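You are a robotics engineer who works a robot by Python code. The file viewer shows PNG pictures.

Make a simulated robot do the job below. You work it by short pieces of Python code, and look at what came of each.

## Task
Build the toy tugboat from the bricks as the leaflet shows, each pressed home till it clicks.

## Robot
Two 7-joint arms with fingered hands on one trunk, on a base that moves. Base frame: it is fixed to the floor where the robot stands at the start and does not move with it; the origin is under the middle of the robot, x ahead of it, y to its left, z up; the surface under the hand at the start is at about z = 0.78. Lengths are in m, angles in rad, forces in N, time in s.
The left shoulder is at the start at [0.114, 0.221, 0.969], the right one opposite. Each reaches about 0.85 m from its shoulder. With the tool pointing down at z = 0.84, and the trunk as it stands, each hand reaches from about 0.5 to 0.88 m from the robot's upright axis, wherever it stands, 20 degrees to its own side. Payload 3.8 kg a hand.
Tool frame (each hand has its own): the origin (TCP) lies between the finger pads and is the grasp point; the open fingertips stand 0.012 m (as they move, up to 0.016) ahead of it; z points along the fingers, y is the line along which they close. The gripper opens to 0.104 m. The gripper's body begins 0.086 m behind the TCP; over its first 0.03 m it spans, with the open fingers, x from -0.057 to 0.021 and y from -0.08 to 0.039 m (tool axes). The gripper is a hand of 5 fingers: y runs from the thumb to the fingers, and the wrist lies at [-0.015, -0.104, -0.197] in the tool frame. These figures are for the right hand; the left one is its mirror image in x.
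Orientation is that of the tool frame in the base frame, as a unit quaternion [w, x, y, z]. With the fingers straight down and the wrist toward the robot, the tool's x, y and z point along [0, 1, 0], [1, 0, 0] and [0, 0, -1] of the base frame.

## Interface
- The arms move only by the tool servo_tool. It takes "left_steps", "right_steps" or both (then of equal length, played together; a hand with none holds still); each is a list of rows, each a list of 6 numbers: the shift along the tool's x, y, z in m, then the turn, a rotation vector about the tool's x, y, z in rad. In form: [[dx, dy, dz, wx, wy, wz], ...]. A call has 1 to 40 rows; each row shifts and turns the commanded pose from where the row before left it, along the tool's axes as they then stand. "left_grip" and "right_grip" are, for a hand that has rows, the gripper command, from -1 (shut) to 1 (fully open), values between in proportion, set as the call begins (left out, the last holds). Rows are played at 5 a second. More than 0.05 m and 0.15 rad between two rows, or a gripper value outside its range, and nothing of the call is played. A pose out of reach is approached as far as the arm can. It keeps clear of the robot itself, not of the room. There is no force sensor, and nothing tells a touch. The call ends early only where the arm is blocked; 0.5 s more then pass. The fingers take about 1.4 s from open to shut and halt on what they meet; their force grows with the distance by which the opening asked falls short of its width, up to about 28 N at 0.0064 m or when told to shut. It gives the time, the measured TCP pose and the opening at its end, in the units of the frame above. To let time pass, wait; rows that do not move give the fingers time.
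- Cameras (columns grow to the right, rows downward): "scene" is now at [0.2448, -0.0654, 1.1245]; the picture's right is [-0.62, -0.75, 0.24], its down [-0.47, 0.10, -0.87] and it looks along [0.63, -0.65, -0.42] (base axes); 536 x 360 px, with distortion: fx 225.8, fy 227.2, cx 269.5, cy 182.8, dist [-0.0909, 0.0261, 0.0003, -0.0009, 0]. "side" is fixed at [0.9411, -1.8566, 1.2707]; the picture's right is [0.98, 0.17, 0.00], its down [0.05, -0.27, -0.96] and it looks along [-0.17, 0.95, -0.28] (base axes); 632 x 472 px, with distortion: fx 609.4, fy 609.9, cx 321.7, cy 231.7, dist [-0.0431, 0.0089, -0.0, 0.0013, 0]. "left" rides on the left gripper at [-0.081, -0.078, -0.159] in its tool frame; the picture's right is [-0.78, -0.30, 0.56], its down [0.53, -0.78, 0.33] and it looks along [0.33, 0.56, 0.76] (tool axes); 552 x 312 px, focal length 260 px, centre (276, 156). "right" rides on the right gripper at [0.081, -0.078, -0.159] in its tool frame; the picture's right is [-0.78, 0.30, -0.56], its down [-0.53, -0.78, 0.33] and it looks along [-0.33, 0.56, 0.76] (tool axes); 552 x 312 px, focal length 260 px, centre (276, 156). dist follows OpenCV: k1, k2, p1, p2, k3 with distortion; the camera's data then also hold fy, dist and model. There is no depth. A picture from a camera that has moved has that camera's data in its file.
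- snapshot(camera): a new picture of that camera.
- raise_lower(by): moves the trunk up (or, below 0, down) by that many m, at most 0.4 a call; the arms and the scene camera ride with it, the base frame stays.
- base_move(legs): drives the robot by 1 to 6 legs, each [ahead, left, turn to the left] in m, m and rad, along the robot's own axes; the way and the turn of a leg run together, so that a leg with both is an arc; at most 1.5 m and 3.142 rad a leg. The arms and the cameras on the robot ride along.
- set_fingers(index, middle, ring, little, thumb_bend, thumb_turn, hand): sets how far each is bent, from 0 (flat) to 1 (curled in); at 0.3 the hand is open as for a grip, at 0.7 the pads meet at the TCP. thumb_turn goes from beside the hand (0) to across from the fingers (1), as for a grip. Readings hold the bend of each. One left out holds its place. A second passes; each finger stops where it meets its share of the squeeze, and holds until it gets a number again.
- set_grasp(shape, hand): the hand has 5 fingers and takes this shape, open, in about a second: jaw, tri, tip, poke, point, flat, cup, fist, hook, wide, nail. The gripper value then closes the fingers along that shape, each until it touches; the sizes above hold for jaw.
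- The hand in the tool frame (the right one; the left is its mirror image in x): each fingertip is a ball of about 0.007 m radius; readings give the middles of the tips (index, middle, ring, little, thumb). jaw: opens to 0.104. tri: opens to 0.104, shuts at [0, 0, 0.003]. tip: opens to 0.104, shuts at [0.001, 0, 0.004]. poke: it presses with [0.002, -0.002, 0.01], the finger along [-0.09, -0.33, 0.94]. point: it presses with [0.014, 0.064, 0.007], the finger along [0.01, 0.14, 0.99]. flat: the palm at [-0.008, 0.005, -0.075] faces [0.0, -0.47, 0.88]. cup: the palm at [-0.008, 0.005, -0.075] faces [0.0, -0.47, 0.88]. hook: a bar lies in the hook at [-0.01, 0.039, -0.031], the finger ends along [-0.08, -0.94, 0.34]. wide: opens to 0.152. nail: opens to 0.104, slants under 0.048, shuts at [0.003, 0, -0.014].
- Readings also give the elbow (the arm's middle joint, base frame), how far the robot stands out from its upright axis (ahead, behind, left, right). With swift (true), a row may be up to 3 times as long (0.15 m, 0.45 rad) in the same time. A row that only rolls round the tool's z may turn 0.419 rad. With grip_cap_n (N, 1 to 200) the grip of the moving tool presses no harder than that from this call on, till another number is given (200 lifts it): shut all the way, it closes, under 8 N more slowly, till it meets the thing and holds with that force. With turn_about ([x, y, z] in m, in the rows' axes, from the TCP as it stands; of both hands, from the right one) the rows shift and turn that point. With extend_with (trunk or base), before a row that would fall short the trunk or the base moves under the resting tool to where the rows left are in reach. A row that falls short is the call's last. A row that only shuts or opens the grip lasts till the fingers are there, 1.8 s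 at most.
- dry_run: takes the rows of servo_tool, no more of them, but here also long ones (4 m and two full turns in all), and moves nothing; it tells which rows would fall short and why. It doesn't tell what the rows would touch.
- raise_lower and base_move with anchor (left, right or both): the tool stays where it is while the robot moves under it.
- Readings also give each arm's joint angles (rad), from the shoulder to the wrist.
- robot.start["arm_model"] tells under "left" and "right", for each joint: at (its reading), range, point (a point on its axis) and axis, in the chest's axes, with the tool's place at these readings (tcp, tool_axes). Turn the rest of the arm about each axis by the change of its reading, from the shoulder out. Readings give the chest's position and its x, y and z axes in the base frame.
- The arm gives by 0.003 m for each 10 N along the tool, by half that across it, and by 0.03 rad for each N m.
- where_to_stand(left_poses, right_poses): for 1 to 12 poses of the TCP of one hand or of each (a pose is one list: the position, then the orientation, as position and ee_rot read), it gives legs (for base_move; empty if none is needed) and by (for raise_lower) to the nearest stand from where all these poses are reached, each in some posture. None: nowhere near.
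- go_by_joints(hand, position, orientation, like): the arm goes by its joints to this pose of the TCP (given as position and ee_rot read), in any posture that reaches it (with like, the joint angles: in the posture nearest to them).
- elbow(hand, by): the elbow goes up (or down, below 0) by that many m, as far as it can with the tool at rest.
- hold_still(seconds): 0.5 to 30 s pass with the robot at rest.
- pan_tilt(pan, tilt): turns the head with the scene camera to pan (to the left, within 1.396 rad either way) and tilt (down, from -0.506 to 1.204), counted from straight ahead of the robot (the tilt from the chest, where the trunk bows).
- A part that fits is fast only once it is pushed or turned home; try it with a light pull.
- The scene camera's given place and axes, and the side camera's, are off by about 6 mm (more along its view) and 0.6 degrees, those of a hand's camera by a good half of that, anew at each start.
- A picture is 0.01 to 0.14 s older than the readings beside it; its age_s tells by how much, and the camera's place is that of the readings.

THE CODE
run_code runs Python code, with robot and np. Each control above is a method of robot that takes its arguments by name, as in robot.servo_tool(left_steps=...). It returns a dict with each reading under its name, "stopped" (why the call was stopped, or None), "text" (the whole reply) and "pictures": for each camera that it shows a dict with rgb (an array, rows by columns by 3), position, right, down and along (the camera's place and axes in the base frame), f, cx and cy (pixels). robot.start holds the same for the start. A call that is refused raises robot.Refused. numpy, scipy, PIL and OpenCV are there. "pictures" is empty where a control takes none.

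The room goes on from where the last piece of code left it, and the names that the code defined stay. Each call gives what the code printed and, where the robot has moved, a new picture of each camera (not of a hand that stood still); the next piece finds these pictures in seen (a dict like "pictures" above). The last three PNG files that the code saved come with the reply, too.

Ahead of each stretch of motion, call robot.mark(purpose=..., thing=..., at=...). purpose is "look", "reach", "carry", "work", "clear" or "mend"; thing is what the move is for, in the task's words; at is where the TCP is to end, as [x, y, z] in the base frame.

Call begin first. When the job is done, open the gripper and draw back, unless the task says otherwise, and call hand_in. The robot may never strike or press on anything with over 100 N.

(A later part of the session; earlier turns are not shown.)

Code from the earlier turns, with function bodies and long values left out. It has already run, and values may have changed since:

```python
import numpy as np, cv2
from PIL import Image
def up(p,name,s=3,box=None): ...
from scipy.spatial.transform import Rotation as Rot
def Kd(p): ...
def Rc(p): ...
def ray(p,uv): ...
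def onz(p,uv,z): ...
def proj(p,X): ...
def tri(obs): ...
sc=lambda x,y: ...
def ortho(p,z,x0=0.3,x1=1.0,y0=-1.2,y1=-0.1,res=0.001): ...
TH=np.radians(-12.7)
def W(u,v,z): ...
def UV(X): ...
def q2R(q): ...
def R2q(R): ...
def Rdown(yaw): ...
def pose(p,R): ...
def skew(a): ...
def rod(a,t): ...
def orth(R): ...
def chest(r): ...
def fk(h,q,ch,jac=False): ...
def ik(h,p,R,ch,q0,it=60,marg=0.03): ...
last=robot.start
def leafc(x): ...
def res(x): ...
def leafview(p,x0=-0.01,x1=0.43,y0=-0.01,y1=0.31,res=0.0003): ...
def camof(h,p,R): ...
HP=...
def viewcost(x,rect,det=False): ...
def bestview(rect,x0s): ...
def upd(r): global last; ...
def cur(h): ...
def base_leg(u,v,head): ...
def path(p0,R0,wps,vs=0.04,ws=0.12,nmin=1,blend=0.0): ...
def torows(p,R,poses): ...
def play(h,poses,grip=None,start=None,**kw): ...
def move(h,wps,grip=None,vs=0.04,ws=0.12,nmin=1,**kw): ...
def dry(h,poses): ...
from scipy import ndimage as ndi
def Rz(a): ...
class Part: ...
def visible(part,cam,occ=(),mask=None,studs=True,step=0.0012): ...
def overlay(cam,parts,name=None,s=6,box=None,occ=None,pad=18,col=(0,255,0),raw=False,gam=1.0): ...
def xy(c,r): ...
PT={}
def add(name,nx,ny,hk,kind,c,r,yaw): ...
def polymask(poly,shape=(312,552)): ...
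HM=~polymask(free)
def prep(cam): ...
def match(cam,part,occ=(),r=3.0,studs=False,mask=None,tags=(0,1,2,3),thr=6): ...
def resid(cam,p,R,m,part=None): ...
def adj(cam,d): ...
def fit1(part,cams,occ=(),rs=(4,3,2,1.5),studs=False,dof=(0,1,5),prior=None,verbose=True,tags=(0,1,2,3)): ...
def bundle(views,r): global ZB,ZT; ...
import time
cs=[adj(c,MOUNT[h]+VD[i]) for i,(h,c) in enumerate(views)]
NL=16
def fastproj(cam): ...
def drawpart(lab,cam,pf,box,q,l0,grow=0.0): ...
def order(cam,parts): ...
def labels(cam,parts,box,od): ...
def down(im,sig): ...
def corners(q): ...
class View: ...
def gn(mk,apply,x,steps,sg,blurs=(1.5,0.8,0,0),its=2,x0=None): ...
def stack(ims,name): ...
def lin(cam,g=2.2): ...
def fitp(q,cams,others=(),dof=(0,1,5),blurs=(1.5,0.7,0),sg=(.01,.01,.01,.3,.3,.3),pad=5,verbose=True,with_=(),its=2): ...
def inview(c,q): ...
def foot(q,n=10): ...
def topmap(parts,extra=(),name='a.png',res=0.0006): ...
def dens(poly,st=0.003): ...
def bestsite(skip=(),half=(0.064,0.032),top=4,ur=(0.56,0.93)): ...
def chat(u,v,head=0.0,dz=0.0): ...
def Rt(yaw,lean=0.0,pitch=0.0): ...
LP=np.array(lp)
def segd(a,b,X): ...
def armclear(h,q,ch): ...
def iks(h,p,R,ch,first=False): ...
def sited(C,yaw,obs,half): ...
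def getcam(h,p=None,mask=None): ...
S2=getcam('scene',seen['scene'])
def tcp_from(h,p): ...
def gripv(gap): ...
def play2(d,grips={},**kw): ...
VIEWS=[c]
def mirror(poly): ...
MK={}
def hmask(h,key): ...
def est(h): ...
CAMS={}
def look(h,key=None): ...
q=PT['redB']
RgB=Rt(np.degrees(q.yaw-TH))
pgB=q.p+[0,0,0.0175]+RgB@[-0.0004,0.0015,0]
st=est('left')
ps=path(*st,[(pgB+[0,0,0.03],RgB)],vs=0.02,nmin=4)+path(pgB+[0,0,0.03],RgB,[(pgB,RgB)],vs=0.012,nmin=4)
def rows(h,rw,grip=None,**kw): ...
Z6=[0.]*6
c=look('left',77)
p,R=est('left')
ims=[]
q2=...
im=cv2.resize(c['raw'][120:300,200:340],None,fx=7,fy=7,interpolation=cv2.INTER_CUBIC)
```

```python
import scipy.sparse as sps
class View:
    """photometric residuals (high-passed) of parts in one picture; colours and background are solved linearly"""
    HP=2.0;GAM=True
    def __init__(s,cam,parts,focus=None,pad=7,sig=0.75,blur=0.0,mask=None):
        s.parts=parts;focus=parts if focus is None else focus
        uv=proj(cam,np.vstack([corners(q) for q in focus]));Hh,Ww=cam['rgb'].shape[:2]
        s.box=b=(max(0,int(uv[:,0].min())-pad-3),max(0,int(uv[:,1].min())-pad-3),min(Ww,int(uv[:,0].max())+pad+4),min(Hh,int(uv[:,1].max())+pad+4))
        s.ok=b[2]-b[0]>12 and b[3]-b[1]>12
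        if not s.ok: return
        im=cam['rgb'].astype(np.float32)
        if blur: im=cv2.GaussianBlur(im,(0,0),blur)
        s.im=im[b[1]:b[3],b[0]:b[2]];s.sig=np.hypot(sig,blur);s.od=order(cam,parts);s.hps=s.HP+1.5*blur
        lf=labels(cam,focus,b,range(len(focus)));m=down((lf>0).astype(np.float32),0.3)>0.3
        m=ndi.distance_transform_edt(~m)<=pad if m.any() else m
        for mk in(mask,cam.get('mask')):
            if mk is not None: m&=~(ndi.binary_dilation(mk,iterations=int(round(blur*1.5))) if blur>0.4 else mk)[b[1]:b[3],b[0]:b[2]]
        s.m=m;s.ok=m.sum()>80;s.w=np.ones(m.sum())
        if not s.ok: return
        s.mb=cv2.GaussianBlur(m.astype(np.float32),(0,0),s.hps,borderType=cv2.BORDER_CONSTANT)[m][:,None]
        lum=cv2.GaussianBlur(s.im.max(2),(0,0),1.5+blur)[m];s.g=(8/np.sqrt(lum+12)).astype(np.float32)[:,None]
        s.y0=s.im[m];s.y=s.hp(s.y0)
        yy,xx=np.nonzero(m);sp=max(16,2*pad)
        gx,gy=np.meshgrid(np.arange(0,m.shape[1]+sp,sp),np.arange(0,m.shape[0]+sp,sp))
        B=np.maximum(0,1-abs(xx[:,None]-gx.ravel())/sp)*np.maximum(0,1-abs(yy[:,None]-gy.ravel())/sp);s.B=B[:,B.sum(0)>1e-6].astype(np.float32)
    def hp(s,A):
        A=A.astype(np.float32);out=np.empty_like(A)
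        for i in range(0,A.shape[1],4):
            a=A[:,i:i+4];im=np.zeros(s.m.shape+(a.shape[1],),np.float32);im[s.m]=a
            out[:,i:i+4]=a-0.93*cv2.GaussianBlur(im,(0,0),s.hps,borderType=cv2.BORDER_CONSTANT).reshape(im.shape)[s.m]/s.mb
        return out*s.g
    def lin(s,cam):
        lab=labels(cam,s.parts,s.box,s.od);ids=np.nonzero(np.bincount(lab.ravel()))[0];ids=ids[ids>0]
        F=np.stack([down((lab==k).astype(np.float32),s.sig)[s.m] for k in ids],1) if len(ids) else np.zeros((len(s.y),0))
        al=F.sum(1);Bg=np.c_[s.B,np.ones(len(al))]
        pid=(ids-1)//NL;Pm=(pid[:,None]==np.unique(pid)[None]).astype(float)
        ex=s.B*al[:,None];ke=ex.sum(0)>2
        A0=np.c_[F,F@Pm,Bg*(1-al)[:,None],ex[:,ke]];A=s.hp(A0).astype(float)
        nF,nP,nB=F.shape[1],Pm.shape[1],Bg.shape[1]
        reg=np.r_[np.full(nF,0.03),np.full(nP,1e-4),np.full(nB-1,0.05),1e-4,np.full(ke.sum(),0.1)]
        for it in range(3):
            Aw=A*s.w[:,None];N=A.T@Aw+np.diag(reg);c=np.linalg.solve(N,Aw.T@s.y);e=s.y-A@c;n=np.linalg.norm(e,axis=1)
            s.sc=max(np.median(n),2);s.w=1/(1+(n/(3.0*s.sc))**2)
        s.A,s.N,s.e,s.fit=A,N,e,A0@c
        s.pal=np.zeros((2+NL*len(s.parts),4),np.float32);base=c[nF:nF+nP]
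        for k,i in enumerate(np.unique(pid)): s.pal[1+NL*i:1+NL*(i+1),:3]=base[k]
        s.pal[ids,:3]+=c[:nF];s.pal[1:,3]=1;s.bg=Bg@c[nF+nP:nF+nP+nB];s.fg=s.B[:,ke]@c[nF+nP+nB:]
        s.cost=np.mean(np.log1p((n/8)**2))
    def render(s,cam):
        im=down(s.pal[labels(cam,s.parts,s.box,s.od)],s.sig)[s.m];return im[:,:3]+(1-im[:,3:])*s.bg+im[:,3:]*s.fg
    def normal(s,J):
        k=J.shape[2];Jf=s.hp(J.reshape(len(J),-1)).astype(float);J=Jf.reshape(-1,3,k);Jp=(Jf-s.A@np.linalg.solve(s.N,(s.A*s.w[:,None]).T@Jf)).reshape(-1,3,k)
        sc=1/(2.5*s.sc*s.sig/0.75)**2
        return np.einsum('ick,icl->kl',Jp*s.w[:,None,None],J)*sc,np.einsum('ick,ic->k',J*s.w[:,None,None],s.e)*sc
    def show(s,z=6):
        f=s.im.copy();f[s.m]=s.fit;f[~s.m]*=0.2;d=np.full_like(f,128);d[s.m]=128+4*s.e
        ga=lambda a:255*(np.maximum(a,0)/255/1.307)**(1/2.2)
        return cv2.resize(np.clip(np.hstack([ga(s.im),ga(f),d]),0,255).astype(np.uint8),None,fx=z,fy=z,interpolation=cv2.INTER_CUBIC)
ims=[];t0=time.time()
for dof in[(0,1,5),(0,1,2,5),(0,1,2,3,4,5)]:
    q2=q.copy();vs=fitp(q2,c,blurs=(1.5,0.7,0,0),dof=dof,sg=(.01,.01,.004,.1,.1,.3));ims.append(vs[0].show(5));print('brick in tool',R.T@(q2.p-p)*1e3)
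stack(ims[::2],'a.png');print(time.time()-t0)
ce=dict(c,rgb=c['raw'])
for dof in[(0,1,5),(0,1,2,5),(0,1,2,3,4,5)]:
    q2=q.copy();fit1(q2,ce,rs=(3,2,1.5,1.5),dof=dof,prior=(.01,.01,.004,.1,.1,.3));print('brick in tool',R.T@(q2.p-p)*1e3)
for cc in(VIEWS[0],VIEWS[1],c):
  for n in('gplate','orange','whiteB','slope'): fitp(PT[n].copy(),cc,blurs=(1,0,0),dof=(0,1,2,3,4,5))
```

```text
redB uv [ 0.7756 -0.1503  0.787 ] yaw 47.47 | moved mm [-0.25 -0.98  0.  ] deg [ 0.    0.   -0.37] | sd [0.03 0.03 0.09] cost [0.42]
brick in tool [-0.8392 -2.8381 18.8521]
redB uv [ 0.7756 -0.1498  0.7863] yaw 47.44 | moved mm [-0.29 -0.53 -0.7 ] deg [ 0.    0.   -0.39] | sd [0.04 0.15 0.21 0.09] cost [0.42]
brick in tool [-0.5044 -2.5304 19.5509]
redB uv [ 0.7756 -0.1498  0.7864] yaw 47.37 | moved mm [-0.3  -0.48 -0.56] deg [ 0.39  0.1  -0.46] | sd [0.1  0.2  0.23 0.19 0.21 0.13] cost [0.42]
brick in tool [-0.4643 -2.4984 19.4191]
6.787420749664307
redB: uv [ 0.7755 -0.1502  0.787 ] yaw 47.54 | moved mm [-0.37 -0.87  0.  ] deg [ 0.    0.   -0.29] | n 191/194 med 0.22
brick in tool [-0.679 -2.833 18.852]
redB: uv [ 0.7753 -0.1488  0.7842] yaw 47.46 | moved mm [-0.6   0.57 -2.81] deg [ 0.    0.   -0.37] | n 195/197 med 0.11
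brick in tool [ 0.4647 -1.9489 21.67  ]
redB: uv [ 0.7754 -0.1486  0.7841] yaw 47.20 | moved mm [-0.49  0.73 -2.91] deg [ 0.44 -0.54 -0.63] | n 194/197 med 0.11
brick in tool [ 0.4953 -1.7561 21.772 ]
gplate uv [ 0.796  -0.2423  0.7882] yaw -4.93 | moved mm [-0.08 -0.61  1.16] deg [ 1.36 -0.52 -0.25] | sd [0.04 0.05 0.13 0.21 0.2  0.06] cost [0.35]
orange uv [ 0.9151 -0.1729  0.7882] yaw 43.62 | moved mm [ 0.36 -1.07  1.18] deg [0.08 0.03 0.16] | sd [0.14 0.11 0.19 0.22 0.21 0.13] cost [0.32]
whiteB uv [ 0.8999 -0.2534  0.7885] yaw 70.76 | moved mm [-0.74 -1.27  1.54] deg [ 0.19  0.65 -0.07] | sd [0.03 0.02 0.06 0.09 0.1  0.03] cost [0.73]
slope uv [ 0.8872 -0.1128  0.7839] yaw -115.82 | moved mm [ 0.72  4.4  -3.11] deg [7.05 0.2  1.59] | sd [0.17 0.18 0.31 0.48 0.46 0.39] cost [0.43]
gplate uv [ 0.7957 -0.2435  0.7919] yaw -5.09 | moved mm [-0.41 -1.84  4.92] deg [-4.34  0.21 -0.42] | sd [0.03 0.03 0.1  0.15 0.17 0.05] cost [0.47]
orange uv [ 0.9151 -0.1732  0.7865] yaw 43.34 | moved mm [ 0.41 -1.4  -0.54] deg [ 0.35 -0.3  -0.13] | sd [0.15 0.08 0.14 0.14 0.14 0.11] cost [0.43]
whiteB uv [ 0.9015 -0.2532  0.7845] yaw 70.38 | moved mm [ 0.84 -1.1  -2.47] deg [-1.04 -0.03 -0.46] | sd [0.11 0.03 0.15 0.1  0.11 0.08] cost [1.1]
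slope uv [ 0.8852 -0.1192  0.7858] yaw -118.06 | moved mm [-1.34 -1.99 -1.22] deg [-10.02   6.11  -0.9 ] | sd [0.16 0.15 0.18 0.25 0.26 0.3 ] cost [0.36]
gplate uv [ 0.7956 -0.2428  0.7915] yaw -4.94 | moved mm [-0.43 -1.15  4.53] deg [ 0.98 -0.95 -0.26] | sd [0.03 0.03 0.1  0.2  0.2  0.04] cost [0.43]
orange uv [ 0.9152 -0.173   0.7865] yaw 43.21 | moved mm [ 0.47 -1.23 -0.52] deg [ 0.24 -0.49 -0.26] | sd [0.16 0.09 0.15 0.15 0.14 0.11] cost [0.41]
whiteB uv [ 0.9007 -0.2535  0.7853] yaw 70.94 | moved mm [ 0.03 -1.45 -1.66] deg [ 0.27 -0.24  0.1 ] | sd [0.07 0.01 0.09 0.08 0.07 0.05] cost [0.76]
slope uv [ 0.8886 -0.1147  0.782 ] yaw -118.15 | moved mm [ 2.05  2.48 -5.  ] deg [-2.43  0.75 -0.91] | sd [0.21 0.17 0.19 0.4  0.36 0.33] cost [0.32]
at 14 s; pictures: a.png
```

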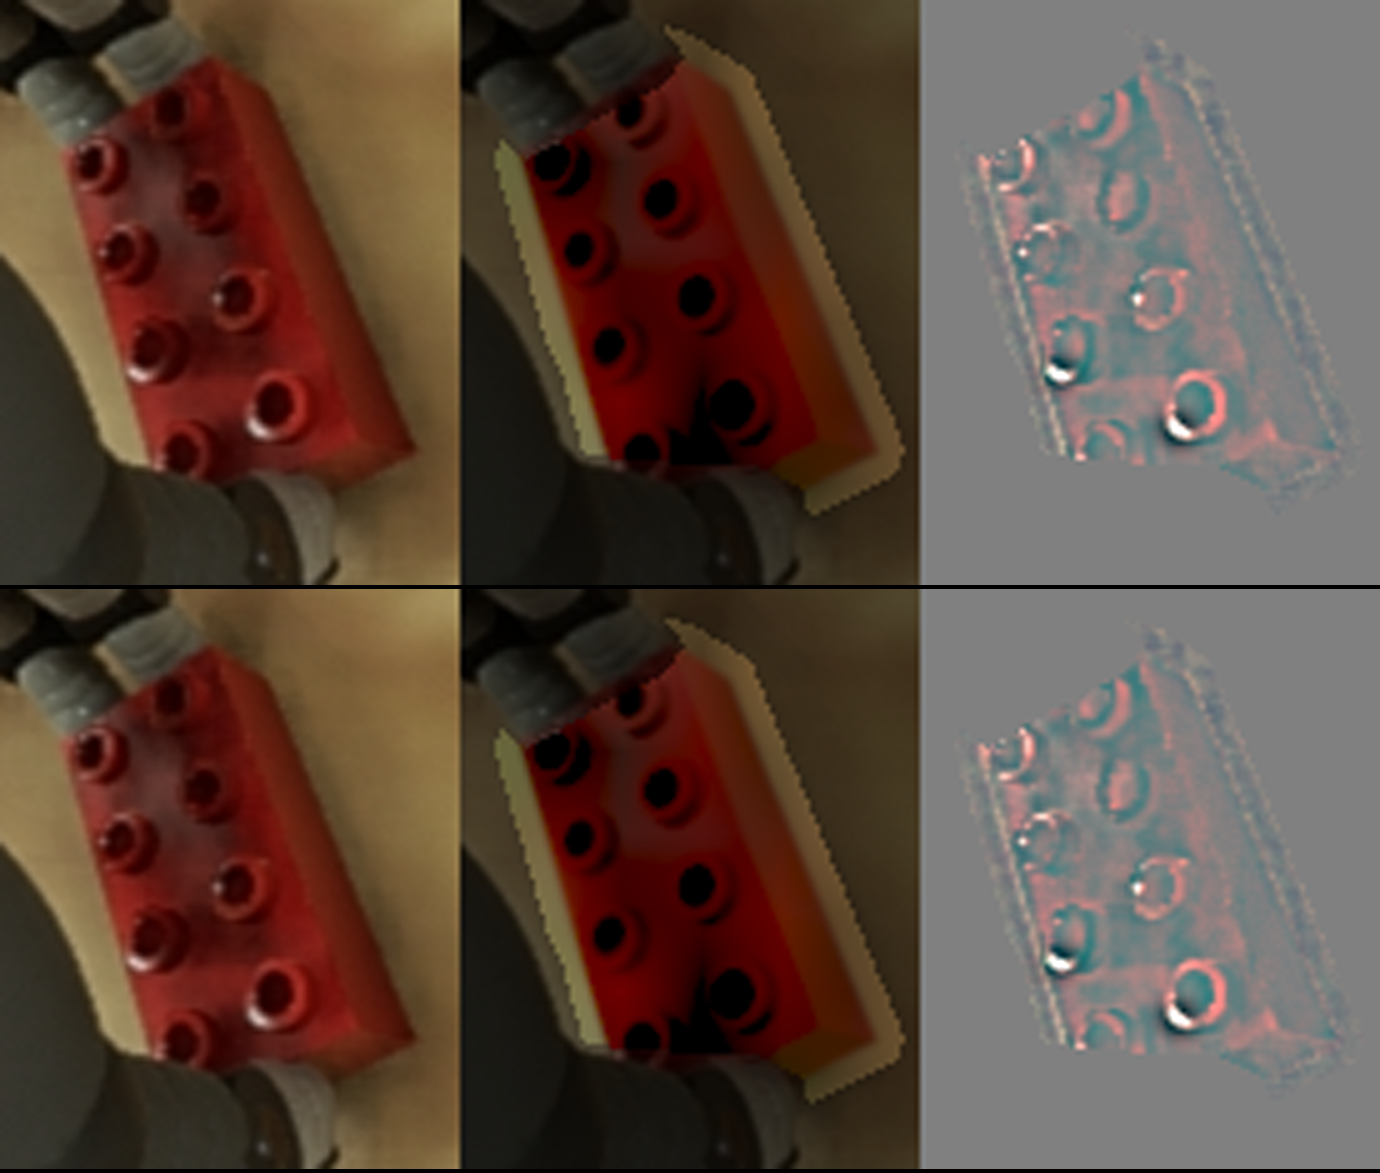

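```python
q2=q.copy();fitp(q2,c,blurs=(1.5,0.7,0,0));p,R=est('left')
HELD={'left':(R.T@(q2.p-p),R.T@q2.R)};print(HELD)
print('sink',UV(tri([(cs[6],(365,160)),(VIEWS[0],(2,178))])[0]),tri([(cs[6],(365,160)),(VIEWS[0],(2,178))])[1])
print(UV(onz(cs[6],[(365,160),(412,176)],0.85)),UV(onz(VIEWS[0],[(2,178),(60,150),(100,42),(140,80)],0.85)))
print('table left end',UV(onz(VIEWS[0],[(257,53),(180,255),(540,50)],0.78)),UV(onz(S2,[(78,79),(0,236),(500,166)],0.78)))
for bu,bv,hd in[(0.16,0.04,0),(0.18,0.04,0),(0.18,0.08,0),(0.20,0.10,0),(0.16,0.0,-10),(0.20,0.04,-10)]:
    ch=chat(bu,bv,np.radians(hd))
    for yaw,lean,gv in[(0,-45,-0.58),(-8,-40,-0.58),(-8,-50,-0.585),(-15,-35,-0.58),(-15,-45,-0.58),(-10,-50,-0.60)]:
        qs=iks('right',W(0.898,gv,0.79),Rt(yaw,lean),ch)
        print((bu,bv,hd),(yaw,lean,gv),[round(float(armclear('right',q_,ch)[0]),3) for q_ in qs],[round(float(q_[3]),2) for q_ in qs[:1]])
```

```text
redB uv [ 0.7756 -0.1503  0.787 ] yaw 47.47 | moved mm [-0.25 -0.98  0.  ] deg [ 0.    0.   -0.37] | sd [0.03 0.03 0.09] cost [0.42]
{'left': (array([-0.0008, -0.0028,  0.0189]), array([[-0.0066,  1.    , -0.0009],
       [ 0.9999,  0.0066,  0.0096],
       [ 0.0096, -0.0009, -1.    ]]))}
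sink [0.546  0.7391 0.8597] [array([-0.1, -0.1]), array([ 0.3, -0. ])]
[[0.5288 0.7917 0.85  ]
 [0.795  0.5353 0.85  ]] [[0.5263 0.8082 0.85  ]
 [0.718  0.4133 0.85  ]
 [0.9843 0.5566 0.85  ]
 [0.8978 0.1998 0.85  ]]
table left end [[ 0.9984  0.043   0.78  ]
 [ 0.6987  0.0092  0.78  ]
 [ 0.9979 -0.2635  0.78  ]] [[ 1.0039  0.0387  0.78  ]
 [ 0.5627  0.0421  0.78  ]
 [ 0.5147 -0.9249  0.78  ]]
(0.16, 0.04, 0) (0, -45, -0.58) [0.023, 0.013, 0.012, 0.033, 0.019] [0.89]
(0.16, 0.04, 0) (-8, -40, -0.58) [0.03, 0.022, 0.021, 0.042, 0.026] [0.73]
(0.16, 0.04, 0) (-8, -50, -0.585) [0.049, 0.037, 0.034, 0.054, 0.043] [0.79]
(0.16, 0.04, 0) (-15, -35, -0.58) [0.034, 0.028, 0.029, 0.047, 0.032] [0.55]
(0.16, 0.04, 0) (-15, -45, -0.58) [0.053, 0.049, 0.047, 0.065, 0.053] [0.62]
(0.16, 0.04, 0) (-10, -50, -0.6) [0.043, 0.035, 0.033, 0.052, 0.04] [0.67]
(0.18, 0.04, 0) (0, -45, -0.58) [0.018, 0.007, 0.005, 0.028, 0.013] [1.04]
(0.18, 0.04, 0) (-8, -40, -0.58) [0.024, 0.014, 0.012, 0.036, 0.018] [0.92]
(0.18, 0.04, 0) (-8, -50, -0.585) [0.042, 0.029, 0.024, 0.047, 0.035] [0.96]
(0.18, 0.04, 0) (-15, -35, -0.58) [0.026, 0.017, 0.016, 0.041, 0.021] [0.79]
(0.18, 0.04, 0) (-15, -45, -0.58) [0.05, 0.037, 0.033, 0.056, 0.043] [0.84]
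(0.18, 0.04, 0) (-10, -50, -0.6) [0.037, 0.024, 0.021, 0.044, 0.03] [0.87]
(0.18, 0.08, 0) (0, -45, -0.58) [0.03, 0.022, 0.022, 0.043, 0.026] [0.87]
(0.18, 0.08, 0) (-8, -40, -0.58) [0.038, 0.031, 0.032, 0.052, 0.034] [0.71]
(0.18, 0.08, 0) (-8, -50, -0.585) [0.056, 0.046, 0.045, 0.065, 0.051] [0.78]
(0.18, 0.08, 0) (-15, -35, -0.58) [0.043, 0.038, 0.04, 0.057, 0.041] [0.52]
(0.18, 0.08, 0) (-15, -45, -0.58) [0.066, 0.058, 0.057, 0.076, 0.061] [0.62]
(0.18, 0.08, 0) (-10, -50, -0.6) [0.053, 0.045, 0.044, 0.063, 0.049] [0.65]
(0.2, 0.1, 0) (0, -45, -0.58) [0.033, 0.024, 0.025, 0.046, 0.028] [0.92]
(0.2, 0.1, 0) (-8, -40, -0.58) [0.039, 0.032, 0.033, 0.055, 0.035] [0.78]
(0.2, 0.1, 0) (-8, -50, -0.585) [0.057, 0.047, 0.046, 0.068, 0.052] [0.86]
(0.2, 0.1, 0) (-15, -35, -0.58) [0.043, 0.038, 0.04, 0.06, 0.041] [0.62]
(0.2, 0.1, 0) (-15, -45, -0.58) [0.066, 0.057, 0.057, 0.078, 0.061] [0.73]
(0.2, 0.1, 0) (-10, -50, -0.6) [0.054, 0.045, 0.045, 0.066, 0.049] [0.74]
(0.16, 0.0, -10) (0, -45, -0.58) [0.009, 0.006, 0.024, 0.016] [0.75]
(0.16, 0.0, -10) (-8, -40, -0.58) [0.02, 0.018, 0.034, 0.025] [0.53]
(0.16, 0.0, -10) (-8, -50, -0.585) [0.037, 0.032, 0.047, 0.042] [0.57]
(0.16, 0.0, -10) (-15, -35, -0.58) [] []
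(0.16, 0.0, -10) (-15, -45, -0.58) [] []
(0.16, 0.0, -10) (-10, -50, -0.6) [0.039, 0.037, 0.047, 0.042] [0.36]
(0.2, 0.04, -10) (0, -45, -0.58) [0.014, 0.008, 0.005, 0.028, 0.015] [0.96]
(0.2, 0.04, -10) (-8, -40, -0.58) [0.015, 0.015, 0.013, 0.036, 0.022] [0.82]
(0.2, 0.04, -10) (-8, -50, -0.585) [0.028, 0.031, 0.026, 0.047, 0.038] [0.86]
(0.2, 0.04, -10) (-15, -35, -0.58) [0.02, 0.019, 0.04, 0.026] [0.66]
(0.2, 0.04, -10) (-15, -45, -0.58) [0.041, 0.036, 0.057, 0.047] [0.71]
(0.2, 0.04, -10) (-10, -50, -0.6) [0.027, 0.023, 0.044, 0.034] [0.75]
at 14 s; pictures: none, as the robot has not moved
```

```python
p,R=cur('left')
ps=path(p,R,[(p+[0,0,0.035],R),(W(0.70,-0.125,0.91),Rt(15)),(W(0.60,-0.095,0.95),Rt(-25))])
dry('left',ps)
robot.mark(purpose='carry',thing='red 2x4 brick',at=list(W(0.60,-0.095,0.95)))
r=play('left',ps)
robot.mark(purpose='reach',thing='black base plate',at=list(W(0.898,-0.58,0.79)))
r=upd(robot.set_grasp(shape='tip',hand='right'));print(r['right_fingertips'],r['right_bend'],UV(r['left_elbow']))
r=upd(robot.base_move(legs=[base_leg(0.19,0.10,TH)]))
print(r['text']);print(UV(np.r_[r['robot x, y, heading'][:2],0]))
```

```text
every row is in reach
left fingertips at the last pose, as now bent (base frame): [[0.585, -0.253, 0.946], [0.595, -0.239, 0.946], [0.574, -0.201, 1.005], [0.581, -0.191, 1.012], [0.533, -0.202, 0.947]]
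left at [ 0.5998 -0.0964  0.9481] err mm [-0.2 -1.4 -1.9] deg [-0.09 -0.07  0.06] gap 0.044 t 16.7
[[0.0008, 0.0586, 0.0025], [-0.0091, -0.0038, -0.046], [-0.025, -0.0072, -0.0523], [-0.0366, -0.0091, -0.0573], [-0.0001, -0.0587, 0.0016]] [0.31, 0.92, 0.93, 0.93, 0.3, 0.97] [0.3784 0.2414 1.0327]
clock: 20.1
left_position: [0.7241, 0.0613, 0.9491]
left_ee_rot: [0.0, 0.898, 0.44, -0.001]
left_finger_gap: 0.044
left_shape: tri
left_bend: [0.54, 0.54, 1.0, 1.0, 0.55, 1.0]
left_fingertips: [[-0.0084, 0.0289, 0.0043], [0.009, 0.029, 0.0041], [0.0242, -0.0043, -0.066], [0.0369, -0.0052, -0.0712], [0.0001, -0.0374, 0.003]]
left_joint angles: [2.271, 1.023, -1.34, 2.147, 1.564, -1.414, 0.742]
left_elbow: [0.5869, 0.4383, 1.0295]
right_position: [0.514, -0.4098, 0.9488]
right_ee_rot: [0.059, 0.833, 0.522, -0.17]
right_finger_gap: 0.104
right_shape: tip
right_bend: [0.3, 0.93, 0.95, 0.96, 0.3, 0.97]
right_fingertips: [[-0.0001, 0.0576, 0.0016], [-0.009, -0.0045, -0.0468], [-0.0246, -0.0074, -0.0548], [-0.0356, -0.0079, -0.0615], [-0.0003, -0.0602, 0.0024]]
right_joint angles: [1.67, 1.656, -0.621, 2.367, 1.408, -1.902, 0.682]
right_elbow: [0.2078, -0.4697, 0.9912]
trunk travel left (down, up): [-0.075, 0.381]
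robot x, y, heading: [0.2105, 0.0545, -0.226]
stands out: [0.566, 0.376, 0.524, 0.583]
chest position: [0.2846, 0.0379, 0.9841]
chest axes: [[0.9064, -0.2064, -0.3685], [0.2218, 0.9751, -0.0006], [0.3594, -0.0812, 0.9296]]
head pan, tilt: [-0.302, 0.529]
[0.1934 0.0994 0.    ]
at 20 s; pictures: scene, right, left, side
```

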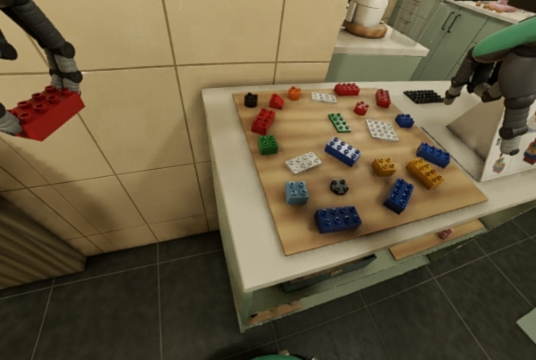

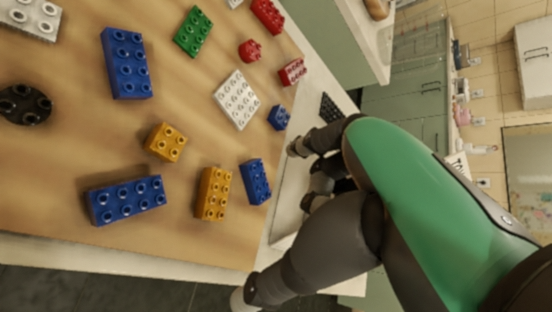

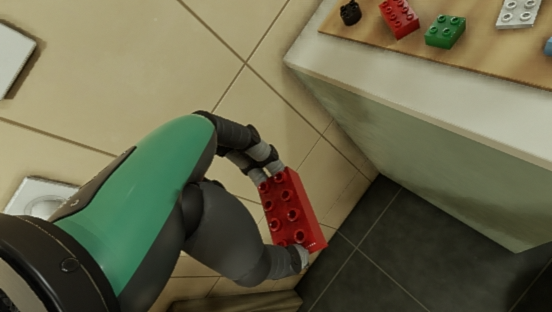

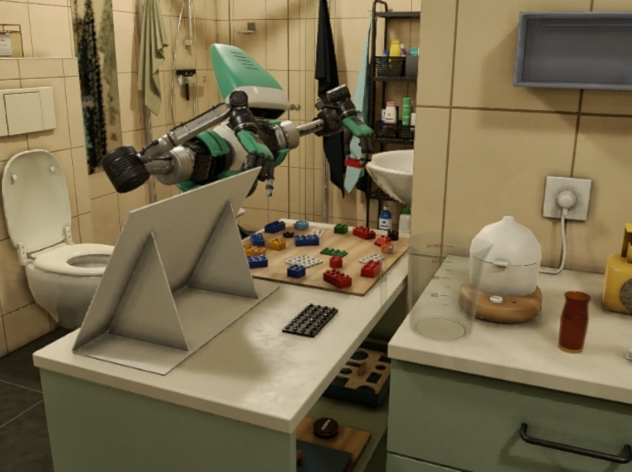

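```python
c=look('left',64);p,R=est('left');q2=PT['redB'].copy();q2.p=p+R@HELD['left'][0];q2.R=R@HELD['left'][1]
vs=fitp(q2,c,blurs=(1.5,0.7,0,0),dof=range(6),sg=(.004,.004,.004,.1,.1,.1));print(R.T@(q2.p-p)*1e3,np.degrees(Rot.from_matrix(R.T@q2.R@HELD['left'][1].T).as_rotvec()))
Image.fromarray(vs[0].show(5)).save('a.png')
cr=look('right');cr['mask']=HM
S4=look('scene')
for n in('base','blue2','redD','white4','blueC'): fitp(PT[n].copy(),S4,blurs=(1.5,0.7,0))
for n in('yel4','yel2','blueB','blueD','gplate','redD'): fitp(PT[n].copy(),cr,blurs=(1.5,0.7,0))
def sim(h,ps,q0=None):
    ch=chest(last);q_=np.array(last[h+'_joint angles'] if q0 is None else q0);out=[]
    for p,R in ps:
        q_,e=ik(h,p,R,ch,q_);cl_,pts=armclear(h,q_,ch)
        Hh=p+(HP*[1 if h=='right' else -1,1,1])@R.T
        out.append((e,cl_,np.linalg.norm(Hh[:,None]-LP[None],axis=2).min(),*UV(pts[3])))
    return np.array(out),q_
YP,LP_=-8,-40
RP=Rt(YP,LP_);pP=W(0.898,-0.582,0.79)
ps=path(*cur('right'),[(W(0.76,-0.36,0.92),Rt(-12,-34)),(W(0.875,-0.49,0.875),Rt(-10,-39)),(pP+W(0,0.012,0.04),RP)])
o,q_=sim('right',ps);print(o,q_);dry('right',ps);
```

```text
redB uv [0.6879 0.219  0.9263] yaw -25.55 | moved mm [-0.27  1.83 -3.17] deg [ 1.33 -0.94 -0.16] | sd [0.11 0.04 0.13 0.13 0.12 0.07] cost [0.4]
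[ 0.706  -3.8424 22.023 ] [-0.2866  1.598   0.1547]
base uv [ 0.9004 -0.6223  0.78  ] yaw 90.94 | moved mm [ 2.11 -2.53  0.  ] deg [0.  0.  0.1] | sd [0.1  0.14 0.14] cost [0.63]
blue2 uv [ 0.7765 -0.4233  0.787 ] yaw -11.87 | moved mm [ 1.33 -2.45  0.  ] deg [ 0.    0.   -1.69] | sd [0.17 0.26 0.9 ] cost [0.6]
redD uv [ 0.8788 -0.4282  0.787 ] yaw -31.38 | moved mm [ 1.28 -1.29  0.  ] deg [0.   0.   0.09] | sd [0.29 0.36 0.36] cost [0.61]
white4 uv [ 0.7584 -0.3392  0.787 ] yaw -19.30 | moved mm [ 1.76 -2.89  0.  ] deg [0.   0.   0.06] | sd [0.09 0.09 0.15] cost [0.56]
blueC uv [ 0.6576 -0.4094  0.787 ] yaw 43.11 | moved mm [ 1.8  -3.67  0.  ] deg [0.   0.   0.49] | sd [0.1  0.14 0.32] cost [0.6]
yel4 uv [ 0.6148 -0.342   0.787 ] yaw 7.73 | moved mm [ 0.4  -1.91  0.  ] deg [0.   0.   0.13] | sd [0.03 0.03 0.06] cost [0.33]
yel2 uv [ 0.647  -0.2608  0.787 ] yaw -5.97 | moved mm [ 0.57 -1.28  0.  ] deg [0.   0.   0.41] | sd [0.03 0.02 0.1 ] cost [0.31]
blueB uv [ 0.5805 -0.2476  0.787 ] yaw -54.82 | moved mm [ 0.18 -1.25  0.  ] deg [ 0.    0.   -0.13] | sd [0.02 0.02 0.05] cost [0.39]
blueD uv [ 0.7014 -0.1957  0.787 ] yaw 33.54 | moved mm [ 1.12 -0.76  0.  ] deg [ 0.    0.   -0.13] | sd [0.02 0.02 0.05] cost [0.26]
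gplate uv [ 0.7977 -0.2426  0.787 ] yaw -4.95 | moved mm [ 1.65 -0.89  0.  ] deg [ 0.    0.   -0.27] | sd [0.04 0.04 0.1 ] cost [0.41]
redD uv [ 0.8795 -0.4291  0.787 ] yaw -31.25 | moved mm [ 1.96 -2.21  0.  ] deg [0.   0.   0.22] | sd [0.09 0.1  0.15] cost [0.57]
[[ 0.      0.1833  0.1391  0.3258 -0.4138  0.9887]
 [ 0.      0.1671  0.1296  0.3563 -0.4106  0.9772]
 [ 0.      0.1504  0.1251  0.3832 -0.4046  0.9659]
 [ 0.      0.1369  0.1283  0.4028 -0.3983  0.9575]
 [ 0.      0.1272  0.1376  0.4172 -0.3924  0.9512]
 [ 0.      0.1189  0.1289  0.4297 -0.3866  0.9466]
 [ 0.      0.1144  0.1239  0.444  -0.3791  0.9428]
 [ 0.      0.1077  0.1299  0.4585 -0.3704  0.9402]
 [ 0.0001  0.0977  0.1279  0.4711 -0.3621  0.939 ]
 [ 0.0001  0.0817  0.1054  0.4791 -0.3563  0.9382]
 [ 0.0001  0.0603  0.087   0.4871 -0.35    0.9373]
 [ 0.0001  0.0469  0.083   0.4966 -0.3422  0.9375]
 [ 0.0001  0.0418  0.0848  0.5027 -0.337   0.9386]] [ 1.698   0.9036 -0.9018  0.759   0.566  -1.0254 -0.2432]
every row is in reach
right fingertips at the last pose, as now bent (base frame): [[0.803, -0.775, 0.828], [0.754, -0.731, 0.871], [0.749, -0.736, 0.888], [0.746, -0.739, 0.9], [0.693, -0.734, 0.828]]
at 20 s; pictures: scene, side, a.png
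```

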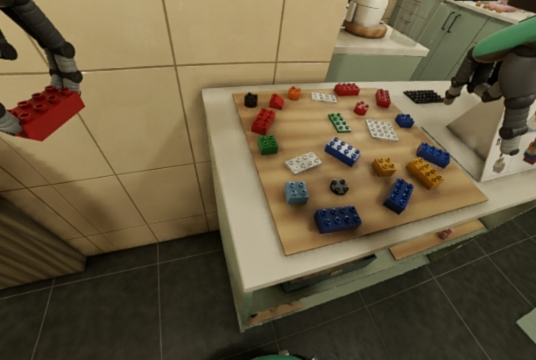

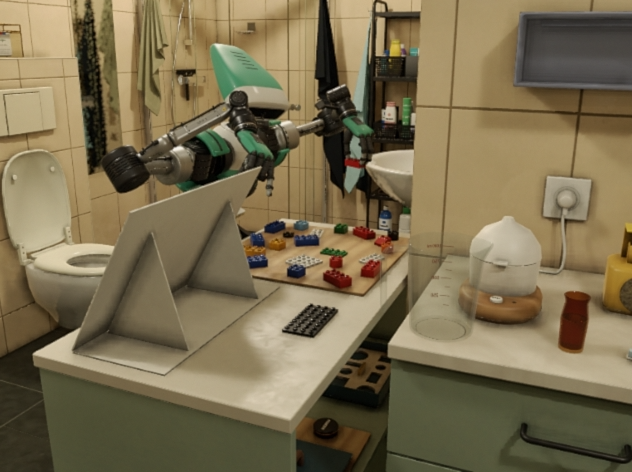

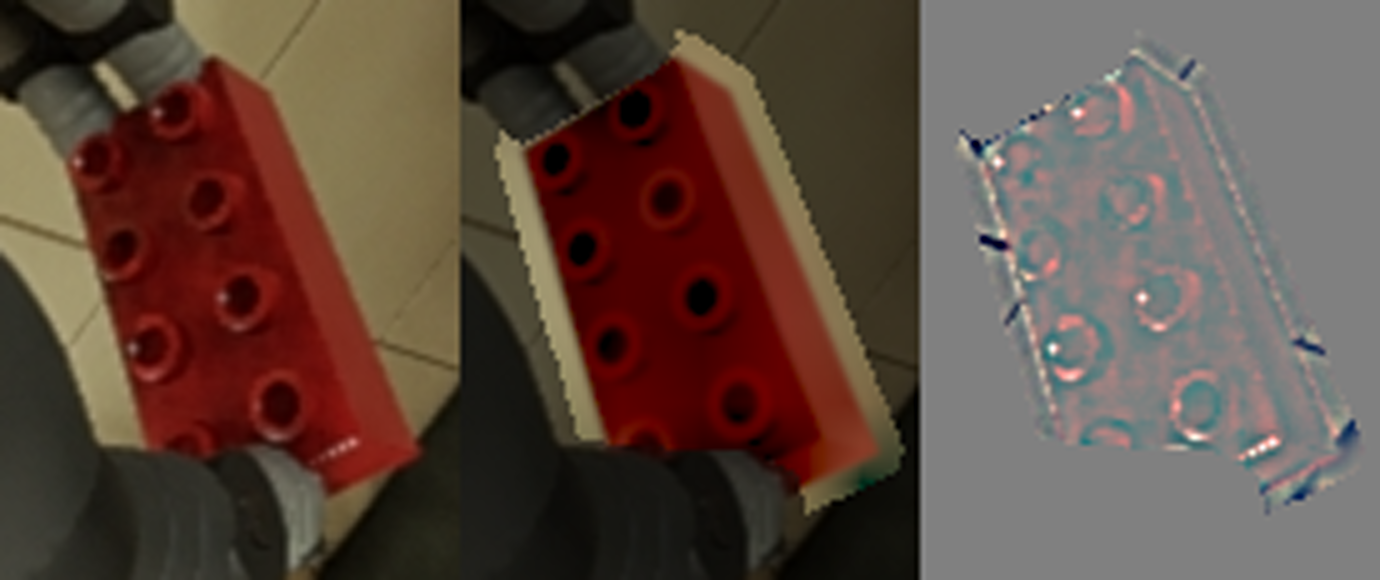

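```python
up(seen['scene'],'a.png',9,(0,30,110,160))
c=CAMS['left'];p,R=est('left')
S4['mask']=polymask([(0,0),(100,0),(84,88),(72,92),(52,90),(45,70),(0,60),(0,100),(12,108),(22,124),(18,134),(0,136)],(360,536))
q3=q2.copy();vs=fitp(q3,[c,S4],blurs=(1.5,0.7,0,0),dof=range(6),sg=(.004,.004,.004,.1,.1,.1));print(R.T@(q3.p-p)*1e3)
overlay(dict(S4,rgb=S4['raw']),[q2],'b.png',9,(0,30,110,160));
```

```text
redB uv [0.6856 0.218  0.9296] yaw -25.15 | moved mm [-2.29 -1.    3.36] deg [-0.75  1.21  0.42] | sd [0.05 0.03 0.03 0.08 0.06 0.06] cost [0.47, 0.33]
[-1.1748 -5.5017 18.6743]
at 20 s; pictures: a.png, b.png
```

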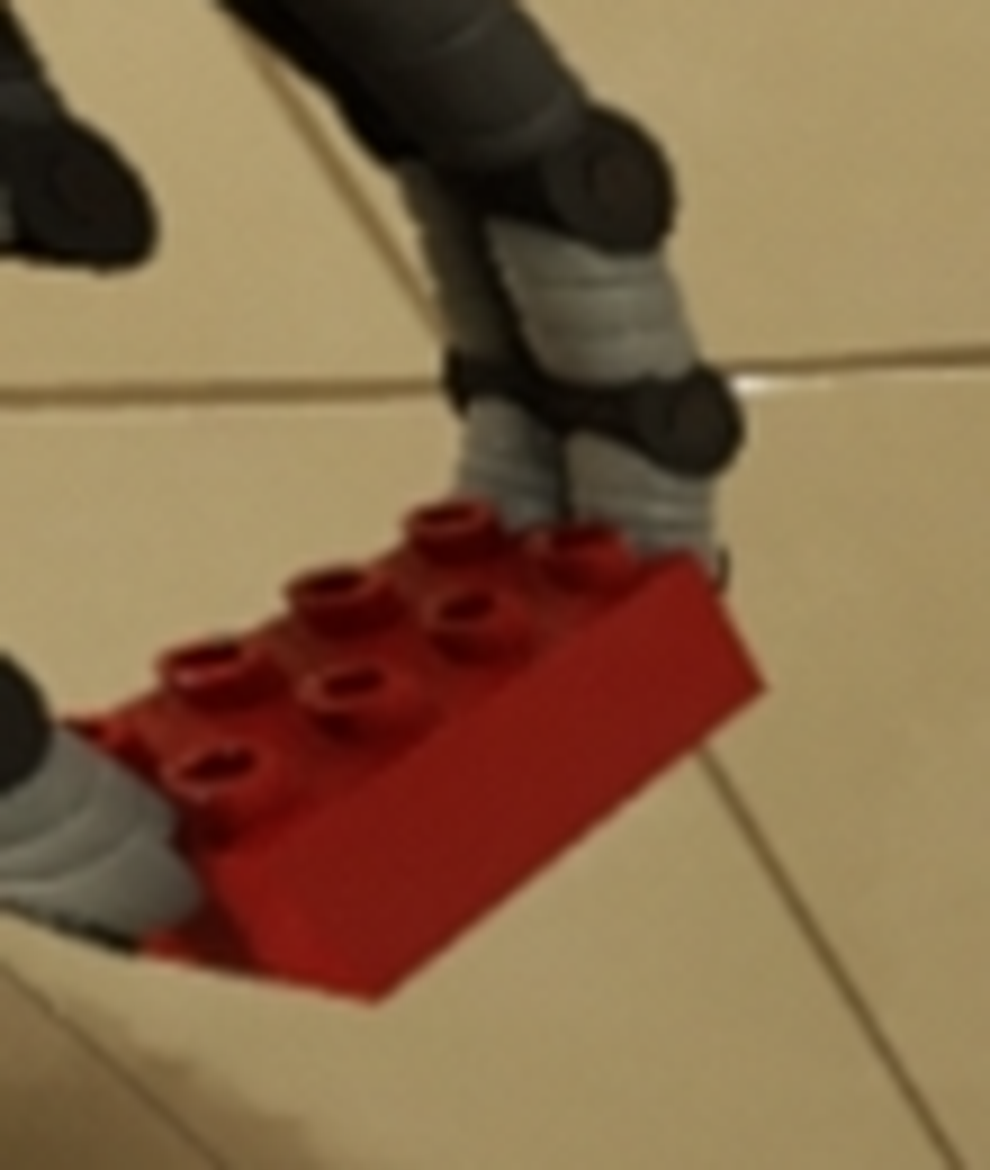

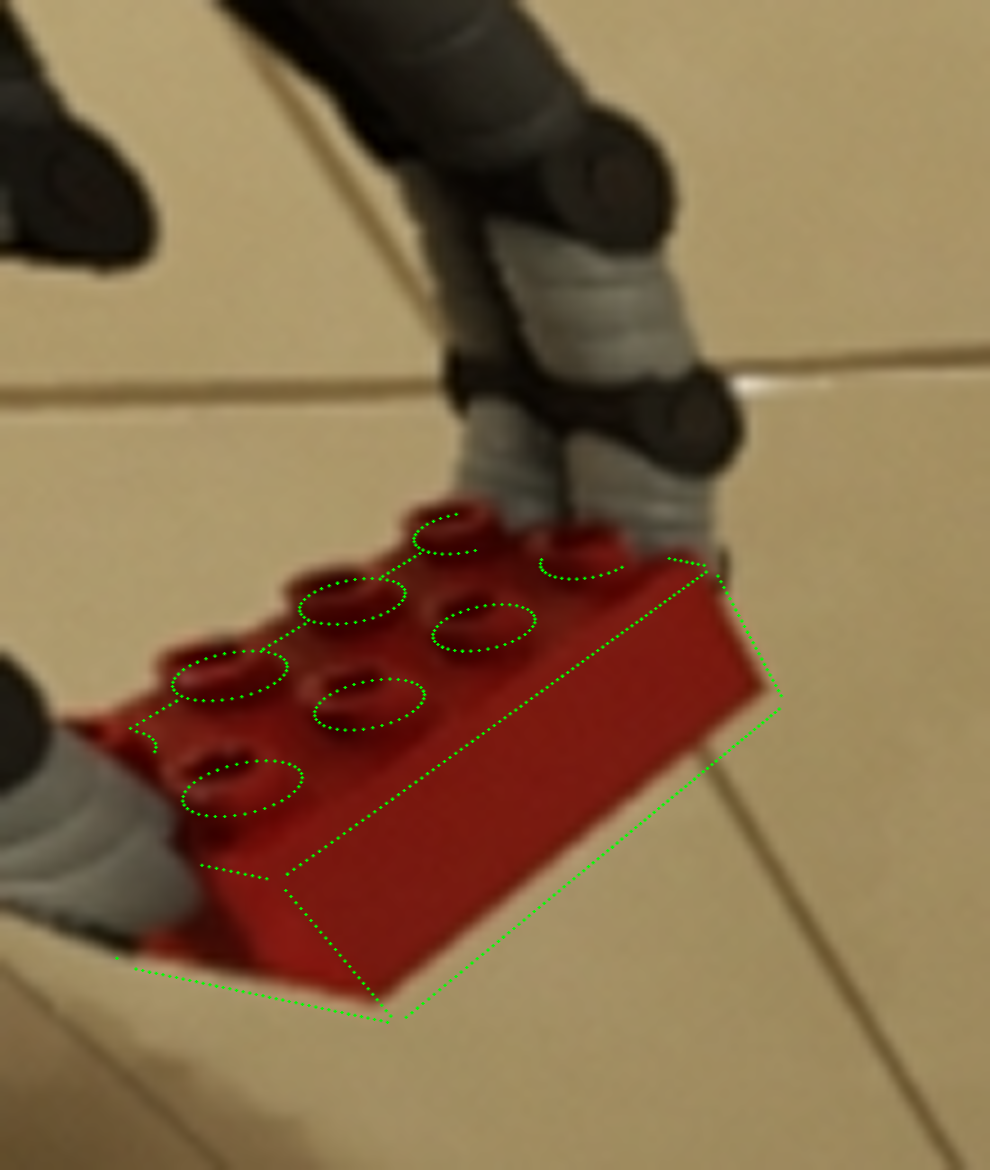

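```python
HELD['left']=(R.T@(q3.p-p),R.T@q3.R)
robot.mark(purpose='reach',thing='black base plate',at=list(pP))
r=play('right',ps,gripv(0.082))
print(UV(r['right_elbow']),r['right_joint angles'],armclear('right',np.array(r['right_joint angles']),chest(r))[0],r['right_fingertips'])
cr=look('right')
overlay(dict(cr,rgb=cr['raw']),[PT['base'],PT['redD']],'a.png',4,(100,60,420,312))
up(robot.snapshot(camera='side')['pictures']['side'],'b.png',5,(200,160,420,350))
```

```text
right at [ 0.895  -0.5714  0.827 ] err mm [-3.  -1.4 -3. ] deg [ 0.12  0.18 -0.27] gap 0.0792 t 23.2
[ 0.5003 -0.3381  0.9372] [1.688, 0.906, -0.88, 0.768, 0.552, -1.037, -0.246] 0.04077405655992672 [[0.0, 0.0479, 0.0042], [-0.009, -0.0045, -0.0468], [-0.0246, -0.0074, -0.0548], [-0.0356, -0.0079, -0.0615], [0.001, -0.049, 0.003]]
at 23 s; pictures: scene, right, side, a.png, b.png
```

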